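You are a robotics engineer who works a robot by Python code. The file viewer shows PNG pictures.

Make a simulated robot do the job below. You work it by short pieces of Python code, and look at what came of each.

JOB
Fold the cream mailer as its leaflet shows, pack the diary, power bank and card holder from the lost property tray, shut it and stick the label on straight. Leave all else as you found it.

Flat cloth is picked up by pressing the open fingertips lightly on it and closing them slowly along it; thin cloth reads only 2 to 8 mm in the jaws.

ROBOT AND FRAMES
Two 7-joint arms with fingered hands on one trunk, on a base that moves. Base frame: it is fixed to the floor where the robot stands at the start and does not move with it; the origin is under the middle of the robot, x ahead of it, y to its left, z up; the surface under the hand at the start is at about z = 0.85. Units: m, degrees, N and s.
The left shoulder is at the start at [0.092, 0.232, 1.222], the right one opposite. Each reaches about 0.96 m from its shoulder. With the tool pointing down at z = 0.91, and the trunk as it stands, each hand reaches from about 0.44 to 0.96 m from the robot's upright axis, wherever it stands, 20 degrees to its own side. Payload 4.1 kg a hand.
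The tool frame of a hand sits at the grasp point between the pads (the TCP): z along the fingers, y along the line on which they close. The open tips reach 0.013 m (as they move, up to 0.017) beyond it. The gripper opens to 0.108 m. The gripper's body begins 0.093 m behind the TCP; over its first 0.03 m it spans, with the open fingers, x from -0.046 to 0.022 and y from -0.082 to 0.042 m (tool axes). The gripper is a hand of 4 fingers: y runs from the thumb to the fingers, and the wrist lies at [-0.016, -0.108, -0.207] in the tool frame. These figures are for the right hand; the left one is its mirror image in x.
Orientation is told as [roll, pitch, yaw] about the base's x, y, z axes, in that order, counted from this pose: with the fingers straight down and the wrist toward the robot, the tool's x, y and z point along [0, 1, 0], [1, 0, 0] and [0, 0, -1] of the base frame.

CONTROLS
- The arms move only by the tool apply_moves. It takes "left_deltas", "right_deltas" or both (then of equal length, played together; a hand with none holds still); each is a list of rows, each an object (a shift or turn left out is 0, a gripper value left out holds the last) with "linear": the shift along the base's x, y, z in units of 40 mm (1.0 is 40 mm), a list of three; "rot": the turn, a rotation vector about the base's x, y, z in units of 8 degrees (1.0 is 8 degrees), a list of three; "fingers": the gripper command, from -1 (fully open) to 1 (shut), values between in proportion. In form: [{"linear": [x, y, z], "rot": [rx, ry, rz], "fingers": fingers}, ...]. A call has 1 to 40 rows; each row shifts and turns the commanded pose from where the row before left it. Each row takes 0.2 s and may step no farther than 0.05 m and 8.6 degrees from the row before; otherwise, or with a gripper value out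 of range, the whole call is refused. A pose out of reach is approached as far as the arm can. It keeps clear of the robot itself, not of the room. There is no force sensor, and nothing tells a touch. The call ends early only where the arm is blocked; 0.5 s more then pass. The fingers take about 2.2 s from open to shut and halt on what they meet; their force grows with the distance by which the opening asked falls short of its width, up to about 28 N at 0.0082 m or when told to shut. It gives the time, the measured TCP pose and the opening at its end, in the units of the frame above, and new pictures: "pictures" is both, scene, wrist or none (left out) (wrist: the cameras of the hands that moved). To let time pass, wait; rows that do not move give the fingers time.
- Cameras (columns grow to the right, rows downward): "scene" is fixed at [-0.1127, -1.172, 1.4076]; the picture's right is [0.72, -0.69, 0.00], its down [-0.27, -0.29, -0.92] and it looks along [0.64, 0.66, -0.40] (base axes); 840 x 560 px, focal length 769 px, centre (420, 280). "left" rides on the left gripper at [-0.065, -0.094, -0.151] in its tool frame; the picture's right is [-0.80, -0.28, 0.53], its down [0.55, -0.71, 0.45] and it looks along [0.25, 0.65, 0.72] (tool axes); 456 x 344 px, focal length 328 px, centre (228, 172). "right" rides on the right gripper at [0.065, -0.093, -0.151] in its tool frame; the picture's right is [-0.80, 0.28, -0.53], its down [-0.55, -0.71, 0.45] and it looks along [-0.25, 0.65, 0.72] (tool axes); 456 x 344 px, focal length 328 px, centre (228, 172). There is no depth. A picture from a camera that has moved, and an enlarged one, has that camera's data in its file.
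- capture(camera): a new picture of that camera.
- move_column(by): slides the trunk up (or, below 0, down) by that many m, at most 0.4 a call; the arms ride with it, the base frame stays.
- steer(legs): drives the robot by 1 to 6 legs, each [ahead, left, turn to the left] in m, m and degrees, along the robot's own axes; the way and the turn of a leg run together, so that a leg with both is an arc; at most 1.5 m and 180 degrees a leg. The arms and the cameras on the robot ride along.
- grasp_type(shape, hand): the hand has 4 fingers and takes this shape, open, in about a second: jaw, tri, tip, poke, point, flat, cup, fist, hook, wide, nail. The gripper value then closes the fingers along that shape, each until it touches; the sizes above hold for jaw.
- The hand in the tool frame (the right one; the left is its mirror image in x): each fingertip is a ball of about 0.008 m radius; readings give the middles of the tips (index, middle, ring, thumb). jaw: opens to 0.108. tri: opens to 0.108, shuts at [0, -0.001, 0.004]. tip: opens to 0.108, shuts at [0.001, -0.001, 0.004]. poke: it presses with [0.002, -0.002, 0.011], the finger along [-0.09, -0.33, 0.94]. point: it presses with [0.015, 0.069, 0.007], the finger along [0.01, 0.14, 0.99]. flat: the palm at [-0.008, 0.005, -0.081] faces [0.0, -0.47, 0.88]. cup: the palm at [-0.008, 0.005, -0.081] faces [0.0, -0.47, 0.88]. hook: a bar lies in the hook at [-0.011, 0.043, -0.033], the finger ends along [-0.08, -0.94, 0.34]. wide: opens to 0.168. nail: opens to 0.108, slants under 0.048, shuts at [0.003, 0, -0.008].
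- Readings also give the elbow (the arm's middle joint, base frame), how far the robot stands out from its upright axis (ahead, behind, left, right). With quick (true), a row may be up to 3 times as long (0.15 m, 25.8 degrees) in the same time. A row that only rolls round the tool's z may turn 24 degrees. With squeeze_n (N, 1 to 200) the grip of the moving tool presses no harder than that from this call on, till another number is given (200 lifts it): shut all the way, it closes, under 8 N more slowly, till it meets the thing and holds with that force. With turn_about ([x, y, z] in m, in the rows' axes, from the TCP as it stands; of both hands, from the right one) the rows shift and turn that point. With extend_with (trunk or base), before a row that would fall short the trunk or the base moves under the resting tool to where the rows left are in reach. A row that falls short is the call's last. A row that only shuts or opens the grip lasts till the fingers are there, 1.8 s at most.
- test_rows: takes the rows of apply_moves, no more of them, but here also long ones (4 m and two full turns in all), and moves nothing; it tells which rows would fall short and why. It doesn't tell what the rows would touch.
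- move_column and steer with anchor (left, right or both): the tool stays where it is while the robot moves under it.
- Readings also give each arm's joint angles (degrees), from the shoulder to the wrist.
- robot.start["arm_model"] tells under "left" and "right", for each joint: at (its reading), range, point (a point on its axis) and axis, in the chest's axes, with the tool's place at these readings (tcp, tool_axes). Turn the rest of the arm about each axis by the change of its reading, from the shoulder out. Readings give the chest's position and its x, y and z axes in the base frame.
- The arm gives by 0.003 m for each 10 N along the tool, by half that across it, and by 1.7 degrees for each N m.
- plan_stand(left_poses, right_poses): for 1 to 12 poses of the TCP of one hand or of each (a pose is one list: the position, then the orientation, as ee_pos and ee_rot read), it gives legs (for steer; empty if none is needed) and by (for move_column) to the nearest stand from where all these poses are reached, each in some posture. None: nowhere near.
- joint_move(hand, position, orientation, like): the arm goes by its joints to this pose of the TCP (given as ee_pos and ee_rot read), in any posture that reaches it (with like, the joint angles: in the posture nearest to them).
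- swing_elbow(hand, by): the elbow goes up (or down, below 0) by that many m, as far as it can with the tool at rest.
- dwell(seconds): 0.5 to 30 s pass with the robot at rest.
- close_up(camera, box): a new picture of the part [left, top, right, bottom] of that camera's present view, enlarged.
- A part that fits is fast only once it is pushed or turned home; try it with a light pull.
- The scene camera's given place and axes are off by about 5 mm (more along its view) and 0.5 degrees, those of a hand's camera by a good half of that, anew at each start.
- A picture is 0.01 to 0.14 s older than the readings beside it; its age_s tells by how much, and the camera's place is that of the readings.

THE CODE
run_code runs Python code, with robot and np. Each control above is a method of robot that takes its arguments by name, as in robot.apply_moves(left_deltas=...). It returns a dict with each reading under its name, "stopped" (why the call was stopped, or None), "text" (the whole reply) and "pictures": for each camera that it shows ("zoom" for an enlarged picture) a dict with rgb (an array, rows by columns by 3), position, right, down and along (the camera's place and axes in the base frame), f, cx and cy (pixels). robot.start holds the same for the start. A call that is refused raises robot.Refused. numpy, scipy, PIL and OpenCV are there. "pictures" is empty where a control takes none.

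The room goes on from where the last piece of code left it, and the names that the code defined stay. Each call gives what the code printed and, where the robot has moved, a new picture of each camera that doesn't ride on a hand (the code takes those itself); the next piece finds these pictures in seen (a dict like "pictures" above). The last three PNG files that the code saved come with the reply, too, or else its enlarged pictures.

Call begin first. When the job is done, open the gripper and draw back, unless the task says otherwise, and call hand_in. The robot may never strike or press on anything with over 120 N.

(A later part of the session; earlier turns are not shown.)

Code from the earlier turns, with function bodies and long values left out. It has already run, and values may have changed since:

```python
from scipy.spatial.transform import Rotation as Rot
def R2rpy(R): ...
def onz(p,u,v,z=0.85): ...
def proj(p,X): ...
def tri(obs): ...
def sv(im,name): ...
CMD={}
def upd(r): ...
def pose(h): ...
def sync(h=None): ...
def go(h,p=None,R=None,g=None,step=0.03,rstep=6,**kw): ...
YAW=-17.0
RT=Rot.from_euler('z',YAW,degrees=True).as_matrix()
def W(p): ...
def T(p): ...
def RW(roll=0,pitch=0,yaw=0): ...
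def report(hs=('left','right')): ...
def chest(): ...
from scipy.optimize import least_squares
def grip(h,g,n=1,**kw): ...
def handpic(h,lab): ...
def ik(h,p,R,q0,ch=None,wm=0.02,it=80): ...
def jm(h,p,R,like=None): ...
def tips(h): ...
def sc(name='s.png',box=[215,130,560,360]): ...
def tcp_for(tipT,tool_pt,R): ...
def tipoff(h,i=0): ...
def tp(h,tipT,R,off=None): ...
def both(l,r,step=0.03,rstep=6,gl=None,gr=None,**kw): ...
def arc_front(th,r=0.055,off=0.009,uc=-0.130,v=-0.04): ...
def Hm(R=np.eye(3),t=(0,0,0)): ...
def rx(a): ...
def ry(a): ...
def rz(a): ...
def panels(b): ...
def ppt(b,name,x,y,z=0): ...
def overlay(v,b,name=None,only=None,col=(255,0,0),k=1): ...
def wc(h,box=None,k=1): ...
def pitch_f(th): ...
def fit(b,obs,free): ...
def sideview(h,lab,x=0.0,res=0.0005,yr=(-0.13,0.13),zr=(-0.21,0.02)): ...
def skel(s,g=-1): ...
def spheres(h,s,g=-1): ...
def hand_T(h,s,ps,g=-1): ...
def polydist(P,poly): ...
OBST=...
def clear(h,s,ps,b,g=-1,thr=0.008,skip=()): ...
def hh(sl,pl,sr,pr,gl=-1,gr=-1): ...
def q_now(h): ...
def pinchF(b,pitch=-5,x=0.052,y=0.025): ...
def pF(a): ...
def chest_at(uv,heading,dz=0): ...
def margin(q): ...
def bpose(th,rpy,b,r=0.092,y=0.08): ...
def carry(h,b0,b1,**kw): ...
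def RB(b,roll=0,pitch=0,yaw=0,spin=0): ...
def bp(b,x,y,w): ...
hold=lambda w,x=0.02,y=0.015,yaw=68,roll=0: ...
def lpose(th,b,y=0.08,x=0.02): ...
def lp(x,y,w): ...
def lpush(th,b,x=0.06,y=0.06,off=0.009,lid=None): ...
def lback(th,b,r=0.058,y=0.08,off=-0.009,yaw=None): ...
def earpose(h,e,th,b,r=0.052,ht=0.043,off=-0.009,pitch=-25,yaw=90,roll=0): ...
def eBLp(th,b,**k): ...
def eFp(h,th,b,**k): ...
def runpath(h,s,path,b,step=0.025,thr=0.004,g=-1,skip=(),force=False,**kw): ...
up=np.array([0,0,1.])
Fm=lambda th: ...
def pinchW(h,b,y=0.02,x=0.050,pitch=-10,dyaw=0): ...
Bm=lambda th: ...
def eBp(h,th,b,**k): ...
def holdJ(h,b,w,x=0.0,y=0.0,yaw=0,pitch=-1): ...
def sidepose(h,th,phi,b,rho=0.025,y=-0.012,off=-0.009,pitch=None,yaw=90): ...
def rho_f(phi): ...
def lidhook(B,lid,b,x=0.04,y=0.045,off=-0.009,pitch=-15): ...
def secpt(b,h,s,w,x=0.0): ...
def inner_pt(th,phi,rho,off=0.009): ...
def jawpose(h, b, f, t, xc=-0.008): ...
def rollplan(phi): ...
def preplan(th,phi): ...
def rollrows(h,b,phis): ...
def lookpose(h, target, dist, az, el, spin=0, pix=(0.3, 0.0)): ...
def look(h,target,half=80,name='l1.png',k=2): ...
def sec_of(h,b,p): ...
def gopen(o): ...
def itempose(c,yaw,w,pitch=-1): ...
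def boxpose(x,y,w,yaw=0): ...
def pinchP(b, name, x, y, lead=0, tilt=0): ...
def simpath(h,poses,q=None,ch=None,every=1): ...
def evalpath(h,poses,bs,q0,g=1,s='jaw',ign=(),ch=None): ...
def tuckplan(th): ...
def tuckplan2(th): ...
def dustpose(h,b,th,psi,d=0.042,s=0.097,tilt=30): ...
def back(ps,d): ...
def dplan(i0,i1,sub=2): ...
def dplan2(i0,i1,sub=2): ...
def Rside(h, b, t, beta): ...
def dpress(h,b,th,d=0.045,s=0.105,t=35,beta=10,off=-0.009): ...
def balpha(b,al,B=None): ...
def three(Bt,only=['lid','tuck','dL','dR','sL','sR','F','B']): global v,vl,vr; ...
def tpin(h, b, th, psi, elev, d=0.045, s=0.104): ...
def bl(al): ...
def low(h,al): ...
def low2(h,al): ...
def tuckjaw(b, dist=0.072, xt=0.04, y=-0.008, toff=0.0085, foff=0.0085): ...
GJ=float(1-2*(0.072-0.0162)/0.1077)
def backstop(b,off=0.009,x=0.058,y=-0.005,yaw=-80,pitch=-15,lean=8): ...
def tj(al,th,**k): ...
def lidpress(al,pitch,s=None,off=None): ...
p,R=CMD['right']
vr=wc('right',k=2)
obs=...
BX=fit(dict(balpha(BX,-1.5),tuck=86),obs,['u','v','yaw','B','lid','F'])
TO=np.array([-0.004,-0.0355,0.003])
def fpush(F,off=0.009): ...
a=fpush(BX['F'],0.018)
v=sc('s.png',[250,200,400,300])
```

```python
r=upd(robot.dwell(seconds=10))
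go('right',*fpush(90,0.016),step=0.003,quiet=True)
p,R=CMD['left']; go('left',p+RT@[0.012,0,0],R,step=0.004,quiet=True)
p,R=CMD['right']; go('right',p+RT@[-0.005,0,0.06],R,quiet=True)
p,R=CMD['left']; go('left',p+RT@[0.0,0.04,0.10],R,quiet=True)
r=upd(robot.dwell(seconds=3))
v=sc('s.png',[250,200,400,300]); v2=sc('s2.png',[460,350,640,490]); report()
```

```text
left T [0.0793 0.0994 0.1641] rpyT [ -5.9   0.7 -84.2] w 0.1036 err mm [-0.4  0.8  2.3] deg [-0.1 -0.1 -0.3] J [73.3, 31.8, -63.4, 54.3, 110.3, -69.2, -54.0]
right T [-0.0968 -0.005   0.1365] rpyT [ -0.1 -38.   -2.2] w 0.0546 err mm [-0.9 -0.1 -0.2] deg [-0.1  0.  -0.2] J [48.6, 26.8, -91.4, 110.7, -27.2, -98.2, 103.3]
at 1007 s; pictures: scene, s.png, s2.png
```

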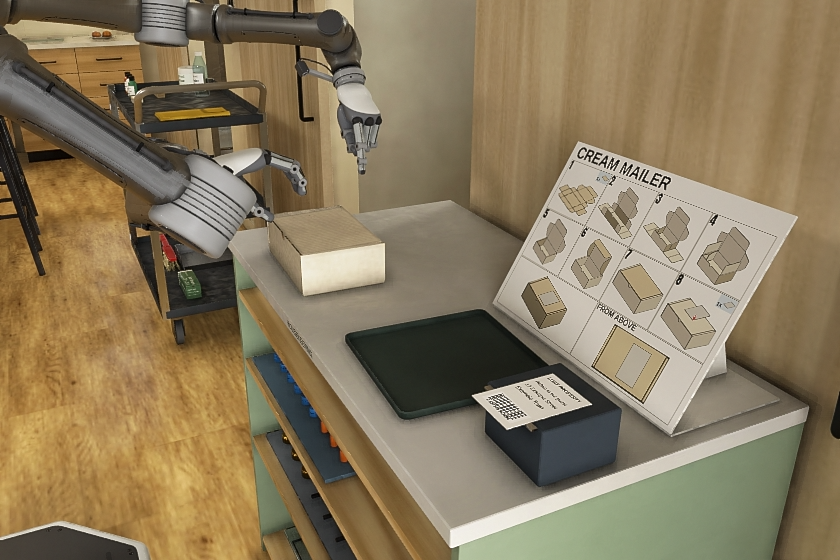

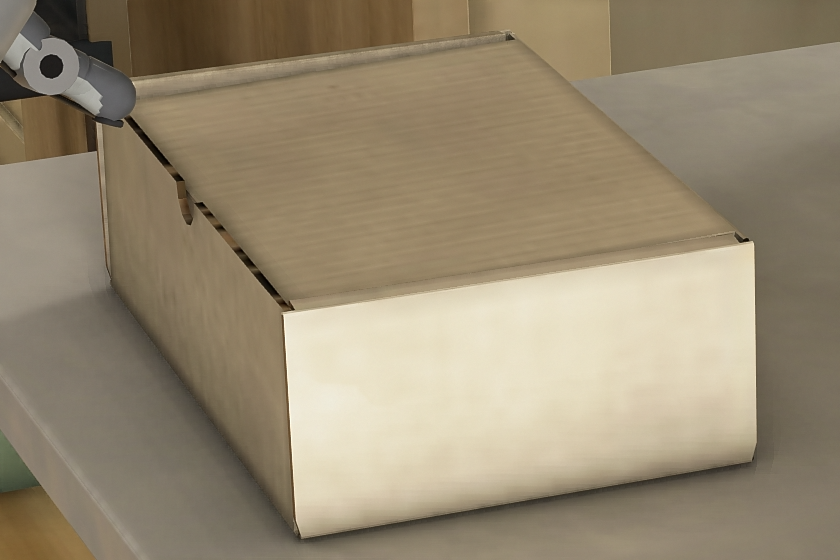

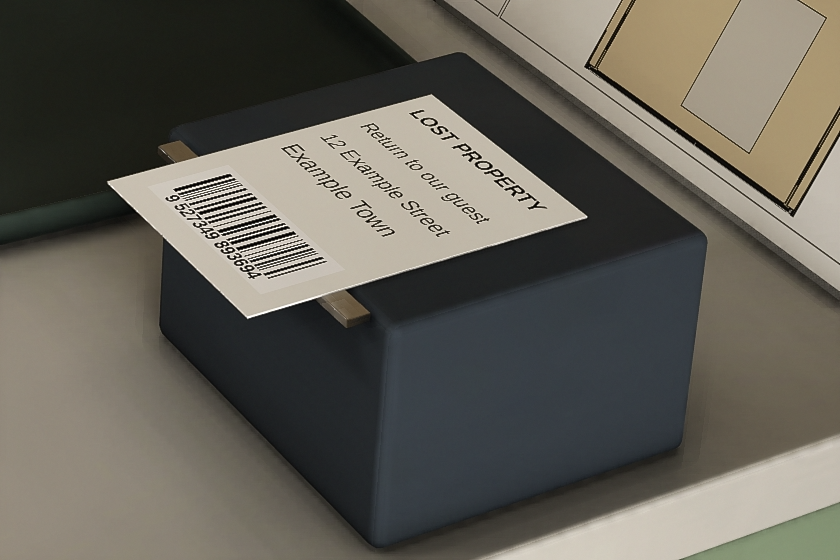

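```python
LC=[(432,95),(587,217),(248,318),(107,182)]  # far-left, far-right, near-right, near-left
for w in (0.07,0.08,0.09):
    P=np.array([T(onz(v2,*c,z=0.85+w)) for c in LC]); print(w,np.round(P[:,:2],4).tolist(),np.round(np.linalg.norm(P-np.roll(P,-1,0),axis=1),4))
print('bottom corner',T(onz(v2,378,547,z=0.8513)),T(onz(v2,681,447,z=0.8513)),T(onz(v2,160,330,z=0.8513)))
b0=T(onz(v2,378,547,z=0.8513))
for w in (0.06,0.07,0.08,0.09): print(w,proj(v2,W([b0[0],b0[1],w])))
print(T(chest()[0]))
for bu,bv,dz in ((-0.67,-0.3,0),(-0.67,-0.3,-0.15),(-0.75,-0.3,-0.1),(-0.75,-0.3,-0.2),(-0.78,-0.3,-0.28),(-0.75,-0.2,-0.2)):
    cT=T(chest()[0]); ch=chest_at((bu+cT[0]+0.67,bv),0,dz)
    print(bu,bv,dz); simpath('right',[(W([-0.07,-0.67,0.08]),RW(0,-82,0))],q=[40,25,-80,95,-60,-85,115],ch=ch)
    ch=chest_at((bu+cT[0]+0.67,0.1),0,dz)
    simpath('right',[(W([-0.07,-0.025,0.10]),RW(0,-70,0))],q=[40,25,-80,95,-60,-85,115],ch=ch)
```

```text
0.07 [[0.0563, -0.6177], [0.0558, -0.6946], [-0.0604, -0.6955], [-0.0602, -0.6182]] [0.0769 0.1162 0.0772 0.1164]
0.08 [[0.0454, -0.6316], [0.0449, -0.7069], [-0.0688, -0.7077], [-0.0686, -0.6321]] [0.0753 0.1137 0.0756 0.114 ]
0.09 [[0.0345, -0.6454], [0.0341, -0.7191], [-0.0773, -0.72], [-0.0771, -0.6459]] [0.0737 0.1113 0.074  0.1116]
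bottom corner [-0.0299 -0.7219  0.0013] [ 0.0768 -0.7225  0.0013] [-0.0306 -0.605   0.0013]
0.06 [393.5612 371.3768]
0.07 [396.2985 340.4838]
0.08 [399.0618 309.2966]
0.09 [401.8516 277.8109]
[-0.669  -0.0039  0.4834]
-0.67 -0.3 0
0 [ 18  51 -67  68 -97 -81 163] 0.0 0.0 elbow [-0.48 -0.81  0.24] wrist [-0.29 -0.69  0.  ]
0 [ 19  33 -64  86 -87 -68 124] 0.0 0.0 elbow [-0.46 -0.31  0.17] wrist [-0.3  -0.04  0.07]
-0.67 -0.3 -0.15
0 [ 16  66 -57  96 -89 -71 150] 0.0 0.0 elbow [-0.5  -0.87  0.17] wrist [-0.29 -0.69  0.  ]
0 [ 21  37 -57 110 -73 -65 100] 0.0 0.0 elbow [-0.45 -0.34  0.04] wrist [-0.3  -0.04  0.07]
-0.75 -0.3 -0.1
0 [ 26  57 -64  75 -91 -70 159] 0.0 0.0 elbow [-0.52 -0.83  0.19] wrist [-0.29 -0.69  0.  ]
0 [ 28  34 -59  91 -75 -62 115] 0.0 0.0 elbow [-0.48 -0.32  0.1 ] wrist [-0.3  -0.04  0.07]
-0.75 -0.3 -0.2
0 [ 25  65 -55  90 -85 -63 150] 0.0 0.0 elbow [-0.54 -0.86  0.13] wrist [-0.29 -0.69  0.  ]
0 [ 31  37 -55 105 -62 -62  99] 0.0 0.0 elbow [-0.46 -0.33  0.03] wrist [-0.3  -0.04  0.07]
-0.78 -0.3 -0.28
0 [ 28  67 -48  94 -79 -54 144] 0.0 0.0 elbow [-0.56 -0.87  0.07] wrist [-0.29 -0.69  0.  ]
0 [ 40  39 -53 108 -51 -63  91] 0.0 0.0 elbow [-0.45 -0.33 -0.01] wrist [-0.3  -0.04  0.07]
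-0.75 -0.2 -0.2
0 [ 26  73 -58  81 -88 -64 167] 0.0 0.0 elbow [-0.55 -0.78  0.18] wrist [-0.29 -0.69  0.  ]
0 [ 31  37 -55 105 -62 -62  99] 0.0 0.0 elbow [-0.46 -0.33  0.03] wrist [-0.3  -0.04  0.07]
at 1007 s; pictures: none, as the robot has not moved
```

```python
runpath('left','point',[(W([0.0,0.30,0.27]),RW(0,-10,-60))],BX)
lp_=lookpose('right',bp(BX,0,0,0.075),0.30,10,62,pix=(0.28,0.0)); print(T(lp_[0]),R2rpy(RT.T@lp_[1]))
runpath('right','jaw',[(CMD['right'][0]+up*0.08,CMD['right'][1]),lp_],BX,g=GJ,thr=0.01)
vr=wc('right',k=2); sv(vr['rgb'],'r.png')
vl=wc('left',k=2); sv(vl['rgb'],'l.png')
v=sc('s.png',[250,200,400,300])
```

```text
left T [0.0021 0.3    0.2712] rpyT [  0.1 -10.1 -60.5] w 0.1036 err mm [2.1 0.  1.2] deg [-0.  -0.1 -0.5] J [60.7, 74.9, -58.1, 98.9, 113.5, -46.2, -33.6]
[-0.076  -0.0756  0.1794] [ 1.302   5.3446 10.7348]
right T [-0.0763 -0.0761  0.1794] rpyT [ 1.3  5.3 10.8] w 0.0546 err mm [-0.3 -0.6 -0. ] deg [ 0.  -0.   0.1] J [57.1, 43.7, -67.2, 120.8, 38.3, -82.6, 75.6]
at 1013 s; pictures: scene, r.png, l.png, s.png
```

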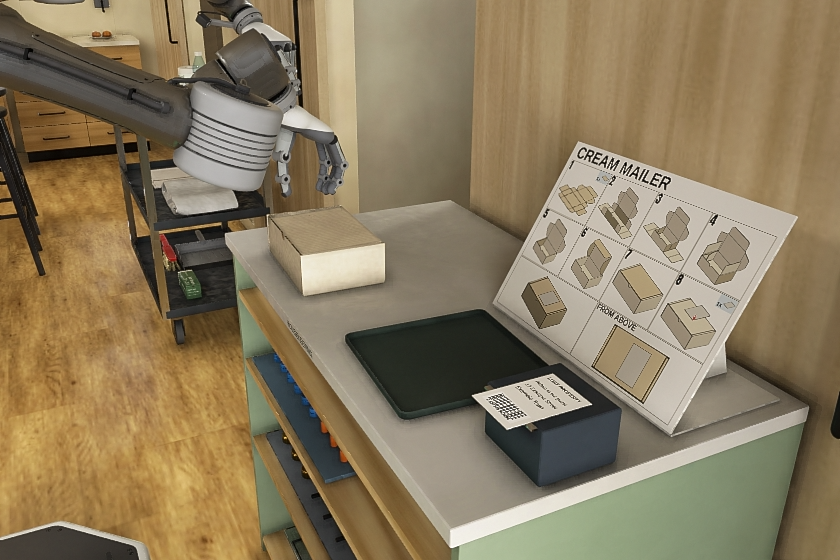

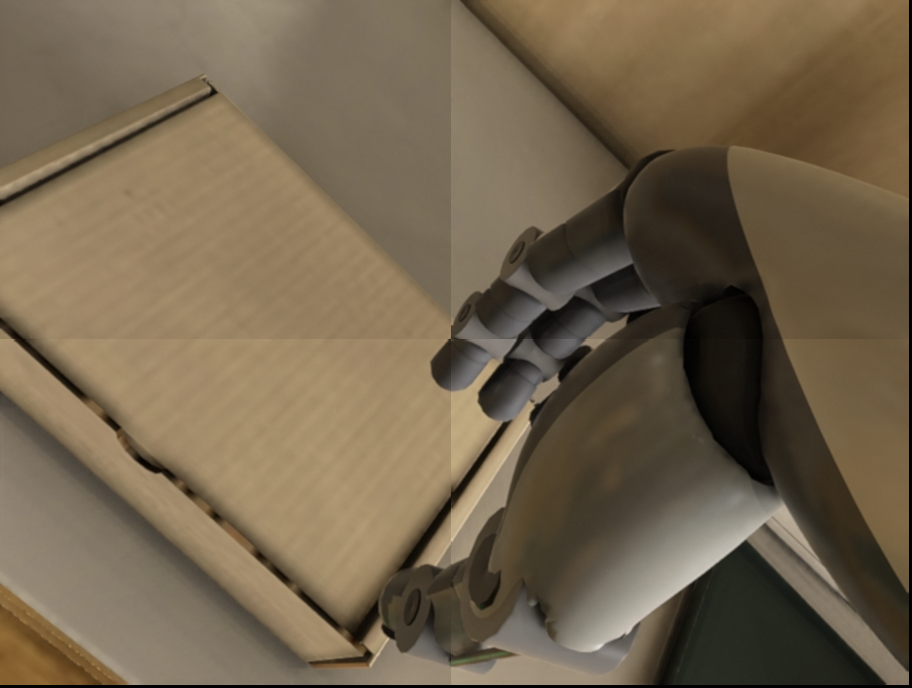

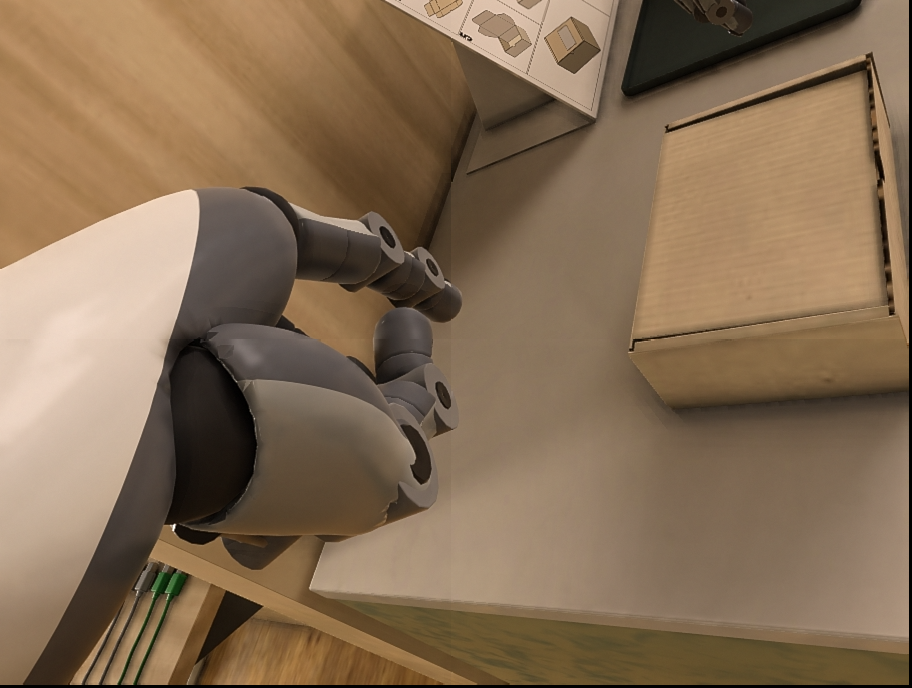

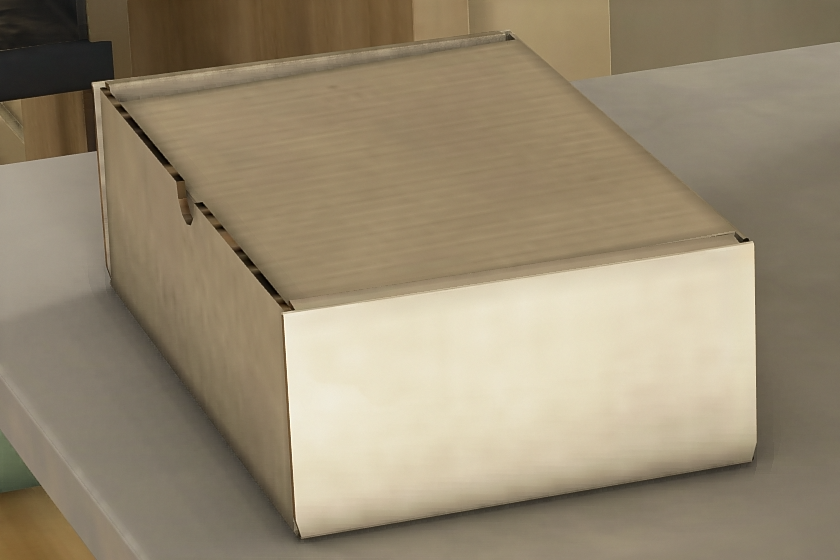

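```python
OB=[(v,(-1,-1),(283,314)),(v,(1,-1),(753,243)),(v,(-1,1),(92,83)),(v,(1,1),(510,31)),(vr,(1,1),(203,74)),(vr,(-1,-1),(373,657)),(vl,(1,1),(629,353)),(vl,(-1,1),(897,315)),(vl,(1,-1),(665,126)),(vl,(-1,-1),(871,53))]
def rectfit(OB,x0,fixw=None):
    def f(x):
        return np.concatenate([ (proj(vw,W(np.array([x[0],x[1],x[5] if fixw is None else fixw])+rz(x[2])@[s[0]*x[3],s[1]*x[4],0]))-uv)*(0.3/ vw['f']*1000*np.linalg.norm(W([x0[0],x0[1],x0[5]])-vw['position'])/0.3) for vw,s,uv in OB])
    s=least_squares(f,x0,x_scale=[.001,.001,1,.001,.001,.001]); print(np.round(s.x,4),'res mm',np.round(s.fun,1)); return s.x
BT=rectfit(OB,[-0.025,-0.005,-2,0.0755,0.118,0.0775])
for vw in (v,vl): rectfit([o for o in OB if o[0] is vw],BT,fixw=BT[5])
BX=dict(BX,u=BT[0],v=BT[1],yaw=BT[2],F=90.5,tuck=88); BX=balpha(BX,-2.0,89.5)
# carry poses, high enough for a lower trunk
both((W([-0.10,0.28,0.40]),RW(0,-25,-30)),(W([-0.12,-0.22,0.34]),RW(0,-45,0)))
r=upd(robot.steer(legs=[[-0.08,0,0],[0,-0.40,0]])); sync('left'); sync('right'); print(T([*r['robot x, y, heading'][:2],0.85]), r['robot x, y, heading'][2]-YAW, r['stopped'])
r=upd(robot.move_column(by=-0.12)); sync('left'); sync('right'); report(); print(T(chest()[0]))
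```

```text
[-0.0242 -0.0056 -2.2895  0.0753  0.1177  0.0766] res mm [ 0.1 -0.7 -0.9  0.4  0.1 -0.3 -1.   0.2 -0.1 -0.2 -0.6  3.1 -0.8 -0.3 -0.5 -0.2 -1.   0.9 -1.7  1.3]
[-0.0239 -0.0062 -2.2663  0.0759  0.1176  0.0766] res mm [-0.  -0.5  0.2  0.4 -0.1 -0.1 -0.1  0.2]
[-0.025  -0.006  -2.4611  0.0753  0.1184  0.0766] res mm [-0.3 -0.4  0.3  0.2  0.2 -0.2 -0.3  0.3]
TEST: right hand would fall short: row 9 (row 9: joint 4 at its end (1 is at the shoulder); short by 0.014 m and 3.0 degrees; the last pose is in reach with the trunk moved by -0.05 m; with extend_with the robot looks for a place from which the rows are in reach)
left fingertips at the last pose, as now bent (base frame): [[0.731, 0.167, 1.279], [0.687, 0.252, 1.303], [0.695, 0.268, 1.309], [0.706, 0.2, 1.292]]
right fingertips at the last pose, as now bent (base frame): [[0.563, -0.251, 1.211], [0.558, -0.27, 1.213], [0.55, -0.285, 1.216], [0.511, -0.248, 1.163]]
Traceback (most recent call last):
  File "code154", line 10, in <module>
    both((W([-0.10,0.28,0.40]),RW(0,-25,-30)),(W([-0.12,-0.22,0.34]),RW(0,-45,0)))
    ~~~~^^^^^^^^^^^^^^^^^^^^^^^^^^^^^^^^^^^^^^^^^^^^^^^^^^^^^^^^^^^^^^^^^^^^^^^^^^
  File "code22", line 12, in both
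    return play(interp(CMD['left'],l,n),interp(CMD['right'],r,n),None if gl is None else [gl]*n,None if gr is None else [gr]*n,**kw)
  File "code11", line 14, in play
    if not testok(t): print('TEST:',t['text']); raise RuntimeError('would fall short')
                                                ^^^^^^^^^^^^^^^^^^^^^^^^^^^^^^^^^^^^^^
RuntimeError: would fall short
at 1013 s; pictures: scene
```

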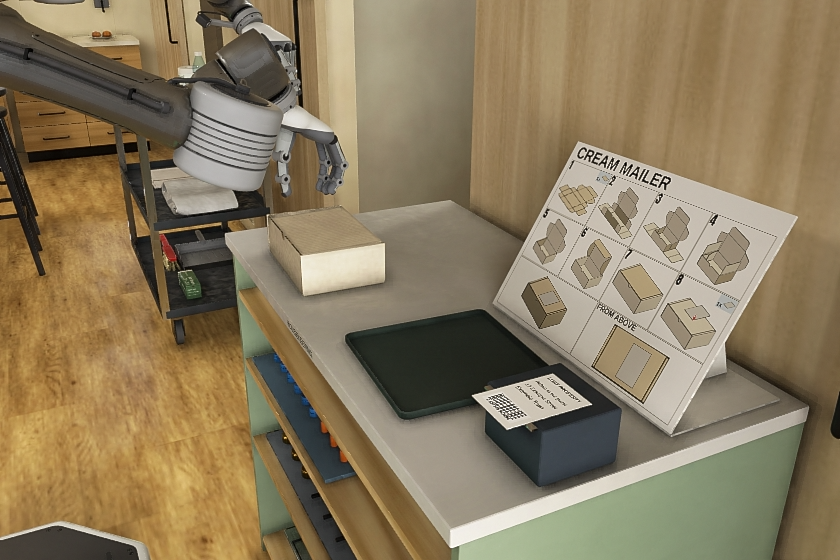

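```python
BX=dict(BX,u=-0.0242,v=-0.0058,yaw=-2.3)
both((W([-0.04,0.28,0.38]),RW(0,-25,-30)),(W([-0.04,-0.22,0.34]),RW(0,-45,0)))
r=upd(robot.steer(legs=[[-0.08,0,0],[0,-0.40,0]])); sync('left'); sync('right'); print(T([*r['robot x, y, heading'][:2],0.85]), r['robot x, y, heading'][2]-YAW, r['stopped'])
r=upd(robot.move_column(by=-0.12)); sync('left'); sync('right'); report(); print(T(chest()[0]))
vr=wc('right',k=2); sv(vr['rgb'],'r.png')
```

```text
left T [-0.0402  0.282   0.3813] rpyT [  0.3 -24.9 -30.5] w 0.1036 err mm [-0.2  2.   1.3] deg [ 0.3 -0.1 -0.4] J [50.4, 89.8, -52.8, 127.9, 50.3, -28.3, 47.3]
right T [-0.0414 -0.2214  0.3406] rpyT [ -0.2 -44.9  -0.2] w 0.0546 err mm [-1.4 -1.4  0.6] deg [-0.1  0.1 -0.3] J [42.4, 64.0, -61.0, 133.5, -16.6, -75.1, 90.5]
[-0.7591 -0.4055  0.    ] -0.3000000000000007 None
left T [-0.1208 -0.1202  0.2625] rpyT [  0.2 -24.8 -30.7] w 0.1036 err mm [0. 0. 0.] deg [0. 0. 0.] J [49.9, 89.7, -52.4, 127.8, 50.2, -28.4, 47.1]
right T [-0.1243 -0.6223  0.221 ] rpyT [ -0.1 -44.8  -0.3] w 0.0546 err mm [0. 0. 0.] deg [0. 0. 0.] J [42.3, 63.9, -61.1, 133.3, -16.8, -75.1, 90.5]
[-0.7533 -0.4024  0.3642]
at 1021 s; pictures: scene, r.png
```

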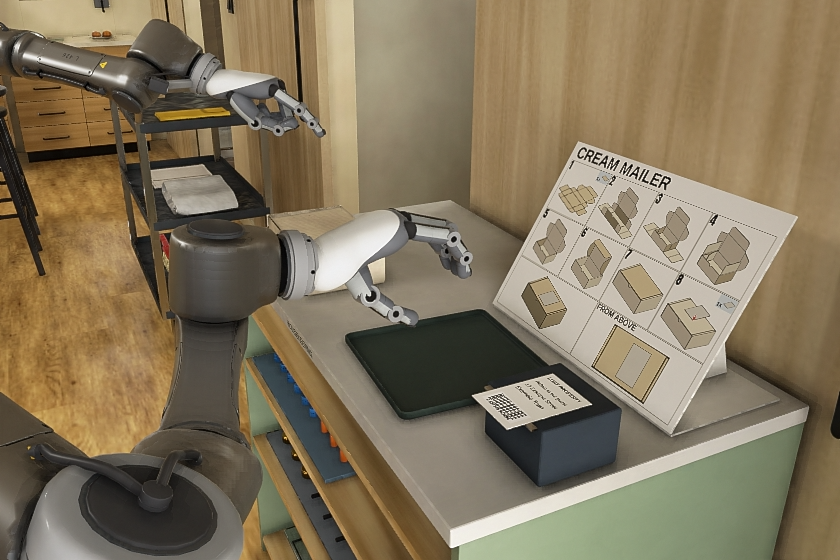

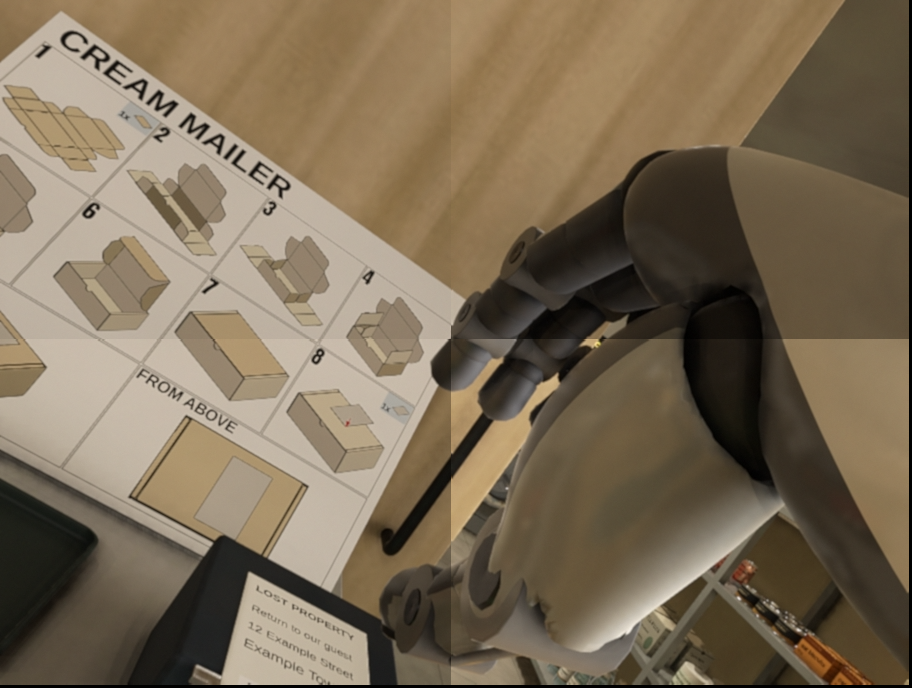

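```python
lp_=lookpose('right',[-0.02,-0.668,0.078],0.25,0,30,pix=(0.22,0.1)); print(T(lp_[0]),R2rpy(RT.T@lp_[1]))
runpath('right','jaw',[lp_],BX,g=GJ,thr=0.02)
vr=wc('right',[0,60,330,310],k=3); sv(vr['rgb'],'r.png')
v2=sc('s2.png',[460,350,640,490])
```

```text
[-0.0745 -0.7101  0.1155] [  2.2459 -29.5759   6.0699]
right T [-0.0735 -0.7117  0.1136] rpyT [  2.4 -29.6   5.9] w 0.0546 err mm [ 1.  -1.6 -1.9] deg [ 0.1 -0.  -0.1] J [38.6, 73.4, -60.8, 115.6, -2.9, -40.6, 90.6]
at 1023 s; pictures: scene, r.png, s2.png
```

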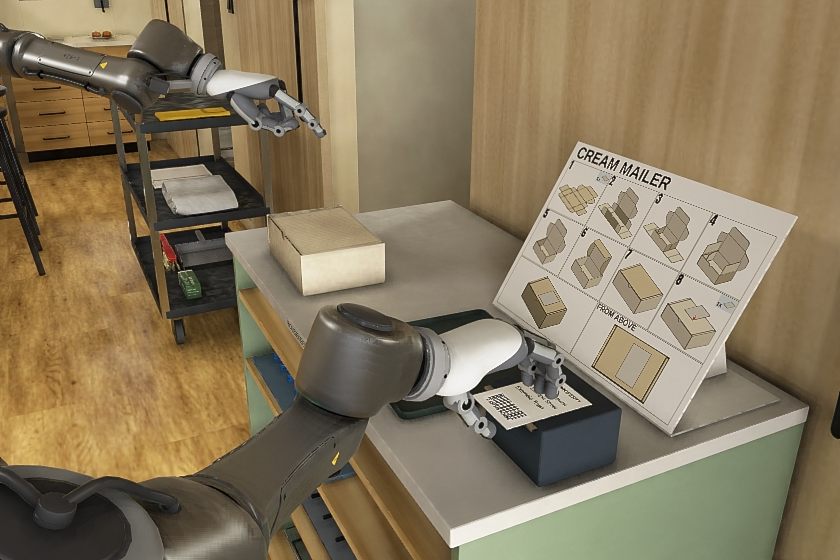

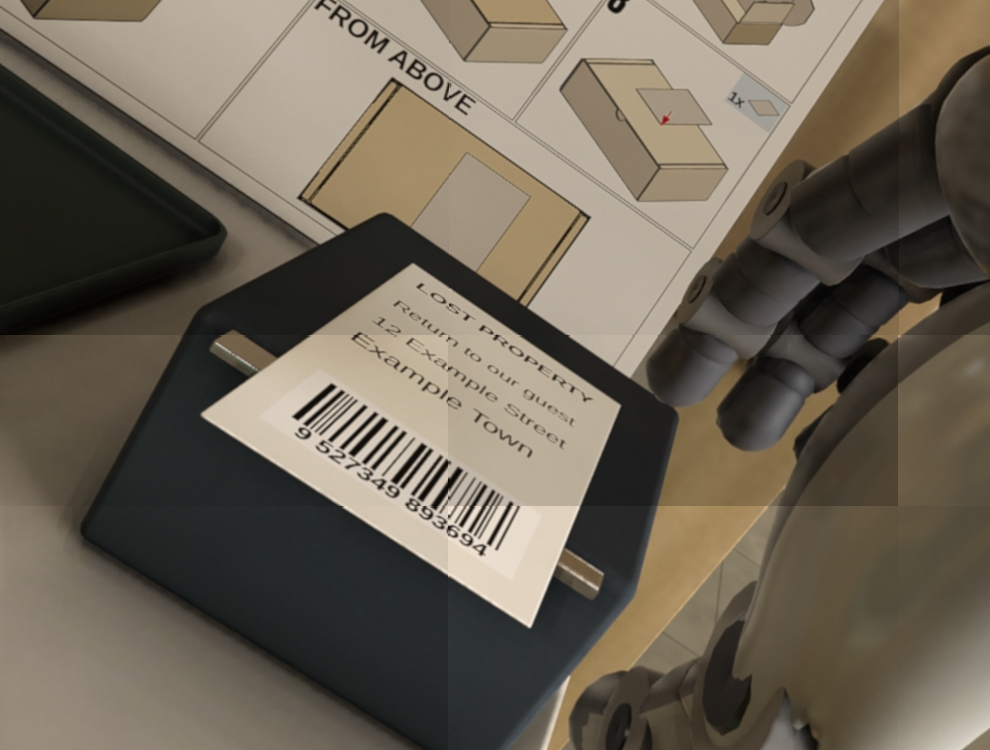

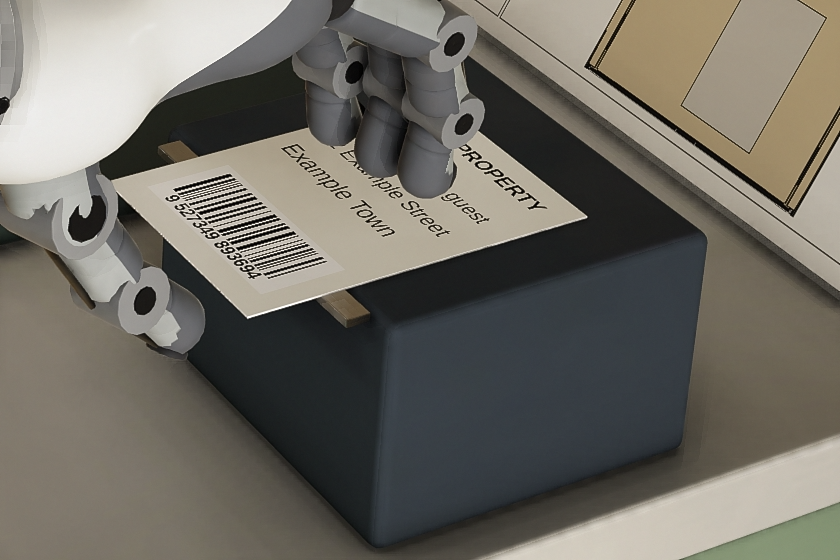

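```python
RC=[(413,263),(620,406),(530,627),(201,415)]
LP=[]
for a,b in zip(LC,RC):
    X,e=tri([(v2,*a),(vr,*b)]); LP.append(T(X)); print(np.round(T(X),4),np.round(e,1))
LP=np.array(LP)
for a,b in (((348,322),(592,586)),((158,147),(211,343))):
    X,e=tri([(v2,*a),(vr,*b)]); print('bar',np.round(T(X),4),np.round(e,1))
LB=rectfit([(v2,s,c) for s,c in zip([(1,1),(1,-1),(-1,-1),(-1,1)],LC)]+[(vr,s,c) for s,c in zip([(1,1),(1,-1),(-1,-1),(-1,1)],RC)],[-0.01,-0.668,0,0.057,0.038,0.078])
print(tips('right'))
```

```text
[ 0.0487 -0.6273  0.076 ] [2.5 2.5]
[ 0.0474 -0.7039  0.0764] [3.6 3.3]
[-0.0662 -0.7031  0.0751] [4.5 6.3]
[-0.0655 -0.6263  0.0747] [4.  6.1]
bar [-0.0405 -0.7136  0.0734] [1.9 2.3]
bar [-0.0407 -0.6139  0.0731] [4.  5.5]
[-0.0089 -0.6651 -0.0804  0.0578  0.0381  0.0754] res mm [-0.1  1.1  0.4  1.3 -1.1  1.  -1.1  1.  -0.2 -0.4 -0.4 -1.   0.7 -1.4  0.8 -1.2]
[[-0.0422 -0.6989  0.1269]
 [-0.0389 -0.7182  0.1272]
 [-0.039  -0.7355  0.1299]
 [-0.1028 -0.718   0.0932]]
at 1023 s; pictures: none, as the robot has not moved
```

```python
OBST['disp']=([-0.0335,-0.73,0],[0.085,-0.598,0.0755]); OBST['bar']=([-0.042,-0.716,0.069],[-0.03,-0.612,0.0745]); OBST['label']=([-0.066,-0.704,0.075],[0.049,-0.627,0.076])
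pk=tp('right',[-0.056,-0.6648,0.0755],RW(0,-80,0),[0,0,0.0035])
pre=(pk[0]+RT@[-0.05,0,0.002],pk[1])
p,R=CMD['right']
mid=(W([-0.115,-0.69,0.125]),RW(0,-50,0))
simpath('right',[mid,pre,pk])
runpath('right','jaw',[mid,(pre[0]+up*0.015,RW(0,-70,0)),pre],BX,g=GJ,thr=0.008)
grip('right',0.35)
runpath('right','jaw',[pk],BX,g=0.35,thr=0.004,step=0.01)
print(tips('right'))
v2=sc('s2.png',[430,350,610,480]); vr=wc('right',k=2); sv(vr['rgb'],'r.png')
```

```text
0 [ 16  57 -42 118 -38 -50  92] 0.0 0.0 elbow [-0.58 -0.95  0.15] wrist [-0.34 -0.71  0.18]
1 [ 17  47 -49  91 -94 -60 138] 0.0 0.0 elbow [-0.56 -0.9   0.1 ] wrist [-0.33 -0.68  0.01]
2 [ 24  46 -54  83 -92 -61 141] 0.0 0.0 elbow [-0.52 -0.89  0.12] wrist [-0.28 -0.68  0.01]
right T [-0.1083 -0.6645  0.0766] rpyT [ -1.1 -80.2   1. ] w 0.0546 err mm [ 1.2  0.3 -1.5] deg [-0.2 -0.2 -0.1] J [18.7, 48.4, -52.9, 91.0, -92.3, -63.3, 137.4]
right T [-0.0589 -0.6653  0.0751] rpyT [ -1.2 -80.    1.1] w 0.0349 err mm [ 0.6 -0.5 -1. ] deg [-0.2 -0.  -0.1] J [24.3, 45.8, -53.6, 82.7, -91.9, -61.1, 141.3]
[[-0.0497 -0.6567  0.0989]
 [-0.051  -0.6746  0.0988]
 [-0.0539 -0.6923  0.1013]
 [-0.0597 -0.6676  0.0489]]
at 1028 s; pictures: scene, s2.png, r.png
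```

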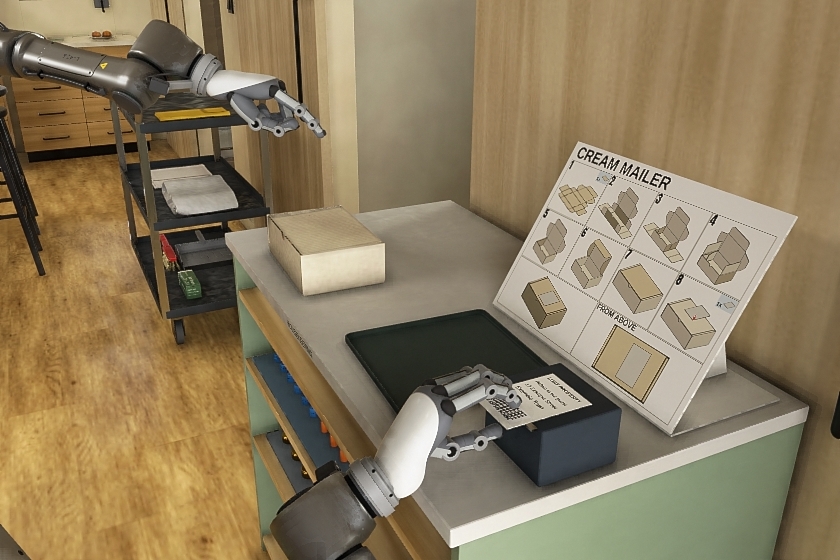

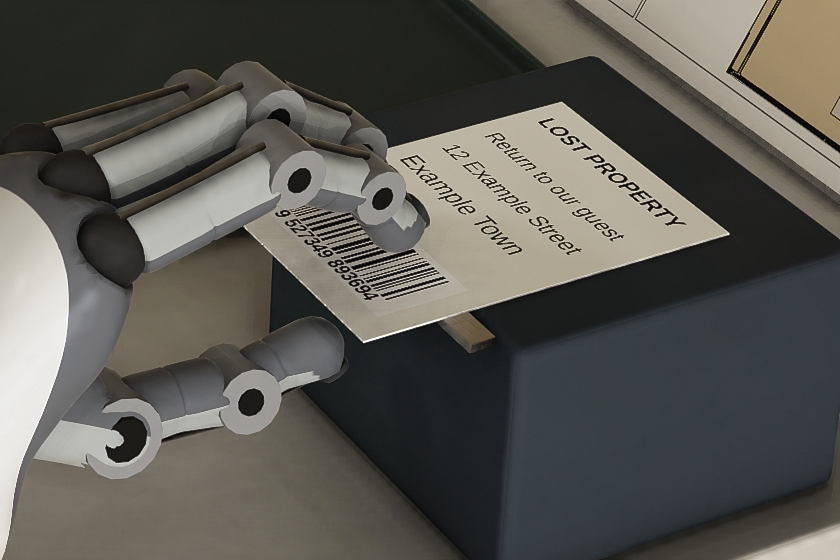

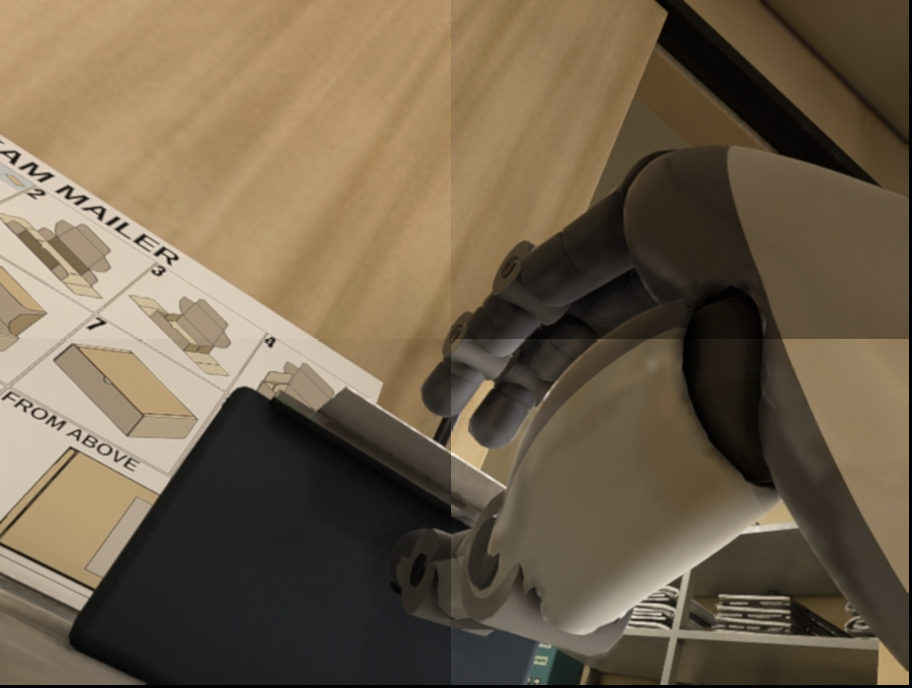

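```python
p,R=CMD['right']; go('right',p+up*0.001,R,quiet=True)
grip('right',0.7,1,squeeze_n=7); r=grip('right',1,3,squeeze_n=7); report(['right']); print(tips('right'))
v2=sc('s2.png',[430,350,610,480])
```

```text
right T [-0.0588 -0.6644  0.0774] rpyT [ -1.6 -80.    1.5] w 0.0 err mm [0.6 0.4 0.3] deg [-0.3 -0.  -0.1] J [24.4, 45.9, -53.5, 82.8, -91.8, -61.0, 141.0]
[[-0.0529 -0.6554  0.0811]
 [-0.054  -0.6738  0.0822]
 [-0.0568 -0.6915  0.0816]
 [-0.0569 -0.6636  0.0691]]
at 1031 s; pictures: scene, s2.png
```

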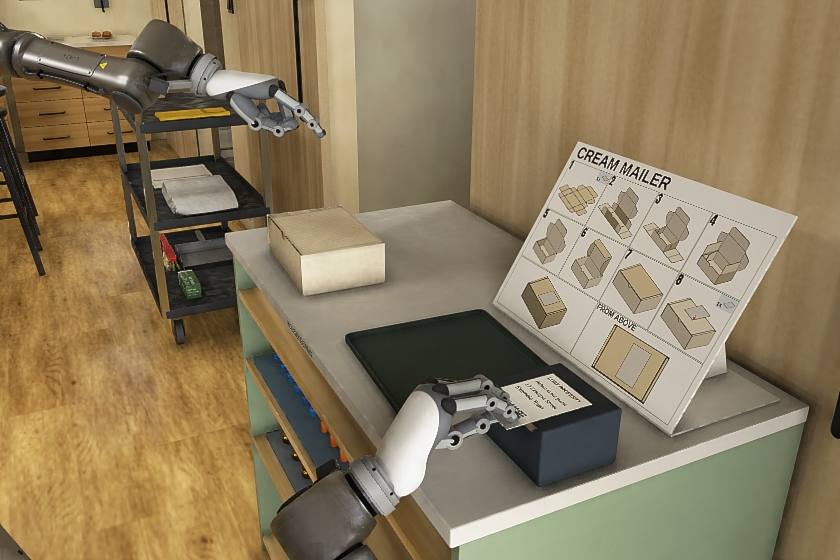

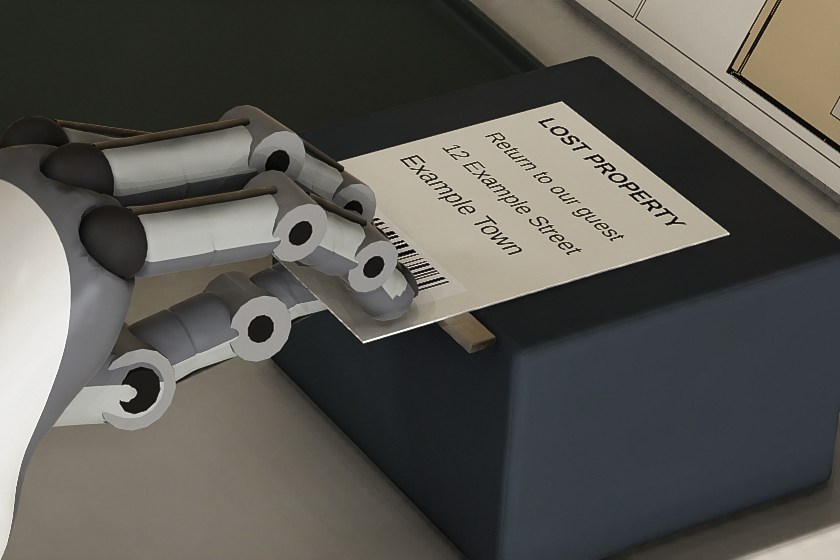

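```python
PK=pose('right')
p,R=CMD['right']; go('right',p+RT@[-0.004,0,0.010],R,step=0.002); print(tips('right'))
v2=sc('s2.png',[430,350,610,480])
```

```text
right T [-0.0624 -0.6664  0.0859] rpyT [ -1.1 -80.    1.1] w 0.0 err mm [ 1.  -1.6 -1.2] deg [-0.2 -0.   0. ] J [23.9, 46.7, -52.9, 85.1, -90.8, -60.5, 139.6]
[[-0.0563 -0.6572  0.0892]
 [-0.0576 -0.6757  0.0907]
 [-0.0605 -0.6929  0.0888]
 [-0.0605 -0.6655  0.0776]]
at 1033 s; pictures: scene, s2.png
```

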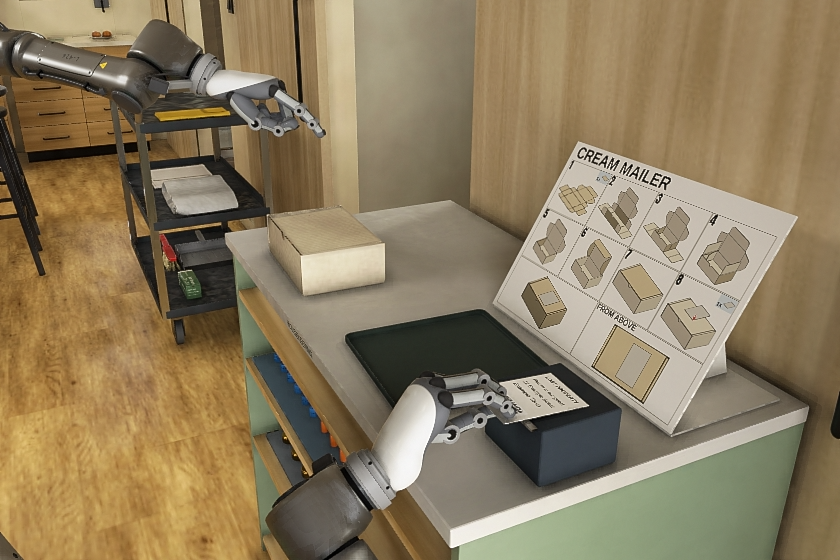

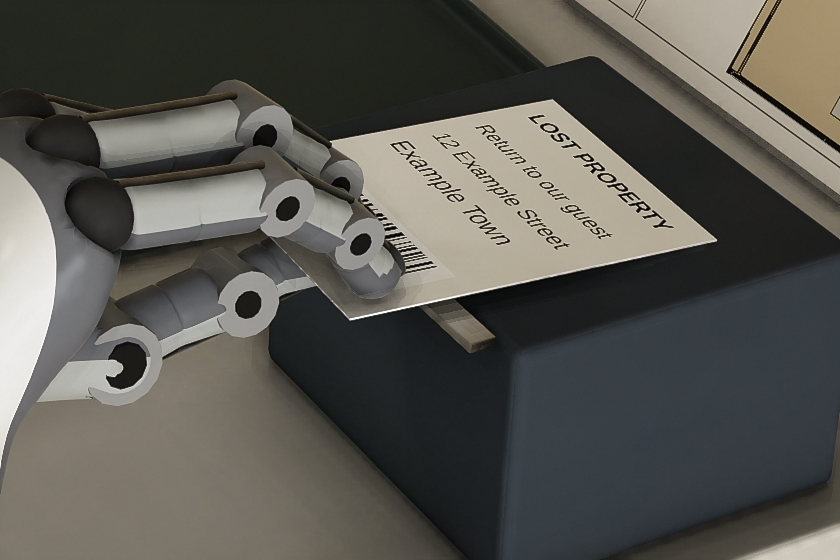

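```python
p,R=CMD['right']; go('right',p+RT@[-0.004,0,0.03],R,step=0.005,quiet=True); go('right',p+RT@[-0.01,0,0.085],R,step=0.012)
del OBST['label']
v2=sc('s2.png',[430,280,610,410]); vr=wc('right',k=2); sv(vr['rgb'],'r.png'); print(tips('right'))
```

```text
right T [-0.0712 -0.6632  0.173 ] rpyT [ -1.2 -79.8   1.2] w 0.0 err mm [2.2 1.6 0.9] deg [-0.2  0.2  0. ] J [24.0, 51.6, -48.4, 98.8, -81.1, -56.7, 127.5]
[[-0.0651 -0.6541  0.1762]
 [-0.0664 -0.6726  0.1778]
 [-0.07   -0.6904  0.1766]
 [-0.0693 -0.6623  0.1647]]
at 1036 s; pictures: scene, s2.png, r.png
```

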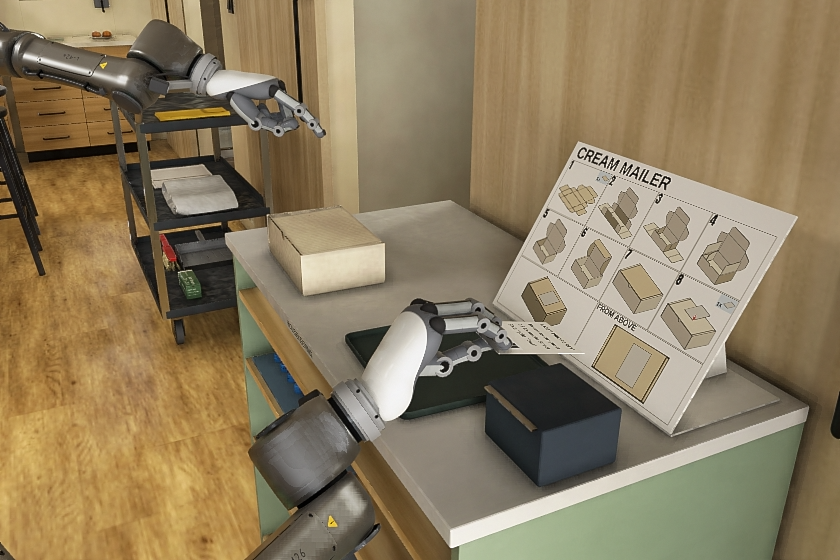

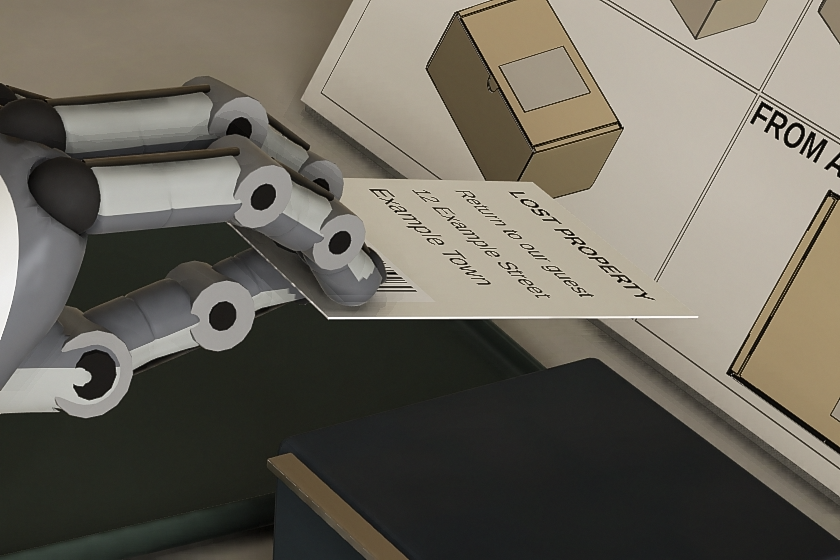

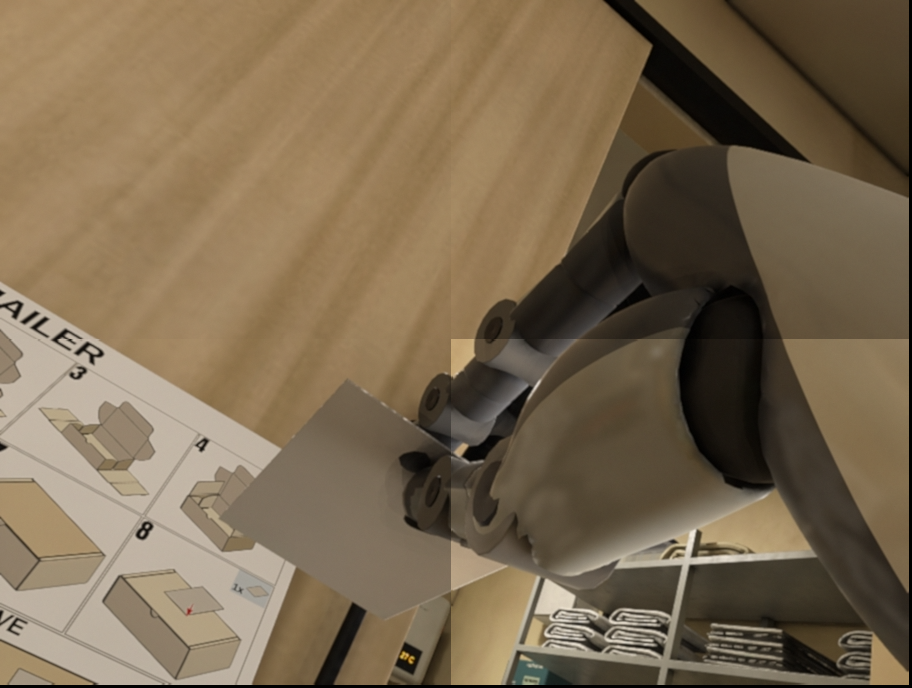

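```python
LH,LW=0.0572,0.0381
def labfit(obs,M0):
    def mk(x): return M0@Hm(Rot.from_rotvec(np.radians(x[3:])).as_matrix(),x[:3])
    def f(x):
        M=mk(x); return np.concatenate([(proj(vw,W((M@[s[0]*LH,s[1]*LW,0,1])[:3]))-uv)*1000*np.linalg.norm(W(M0[:3,3])-vw['position'])/vw['f'] for vw,s,uv in obs])
    s=least_squares(f,np.zeros(6),x_scale=[.001]*3+[1]*3); M=mk(s.x)
    print('centre',np.round(M[:3,3],4),'rpy',np.round(Rot.from_matrix(M[:3,:3]).as_euler('xyz',degrees=True),2),'res',np.round(s.fun,1)); return M
ML=labfit([(v2,(1,1),(531,182)),(v2,(1,-1),(698,317)),(v2,(-1,-1),(329,318)),(vr,(-1,1),(347,379)),(vr,(1,1),(222,518)),(vr,(1,-1),(385,619))],Hm(ry(17),[-0.025,-0.663,0.155]))
def toolT(h,cmd=False):
    p,R=CMD[h] if cmd else pose(h); return Hm(RT.T@R,T(p))
GL=np.linalg.inv(toolT('right'))@ML; print(np.round(GL,3))
print('tips in label',np.round((tips('right')-ML[:3,3])@ML[:3,:3],4))
r=upd(robot.steer(legs=[[0.01,0.49,0]])); sync('left'); sync('right'); print(T([*r['robot x, y, heading'][:2],0.85]), r['robot x, y, heading'][2]-YAW, r['stopped']); report()
vr=wc('right',k=2); sv(vr['rgb'],'r.png')
```

```text
centre [-0.0243 -0.664   0.1605] rpy [ 2.41 12.39 -1.01] res [ 0.7  0.3  0.6 -0.1 -0.7  0.3  0.6 -0.2 -1.2 -0.3  0.2 -0.2]
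[[-0.017  0.999 -0.05  -0.001]
 [-0.038  0.049  0.998 -0.004]
 [ 0.999  0.019  0.037  0.048]
 [ 0.     0.     0.     1.   ]]
tips in label [[-0.0435  0.0094  0.0061]
 [-0.0447 -0.009   0.0082]
 [-0.0476 -0.027   0.0072]
 [-0.0449  0.0006 -0.0056]]
[-0.7457  0.0649  0.    ] -0.5 stopped in leg 1: the robot was blocked (the scanner: something stands in the base's way); the commanded pose is now the measured one
left T [-0.1094  0.3546  0.2611] rpyT [  0.3 -24.8 -30.6] w 0.1036 err mm [0. 0. 0.] deg [0. 0. 0.] J [50.2, 89.7, -52.4, 127.8, 50.5, -28.5, 47.0]
right T [-0.059  -0.189   0.1717] rpyT [  0.4 -79.9  -0.4] w 0.0 err mm [0. 0. 0.] deg [0. 0. 0.] J [24.0, 51.5, -48.3, 98.7, -81.1, -56.8, 127.8]
at 1044 s; pictures: scene, r.png
```

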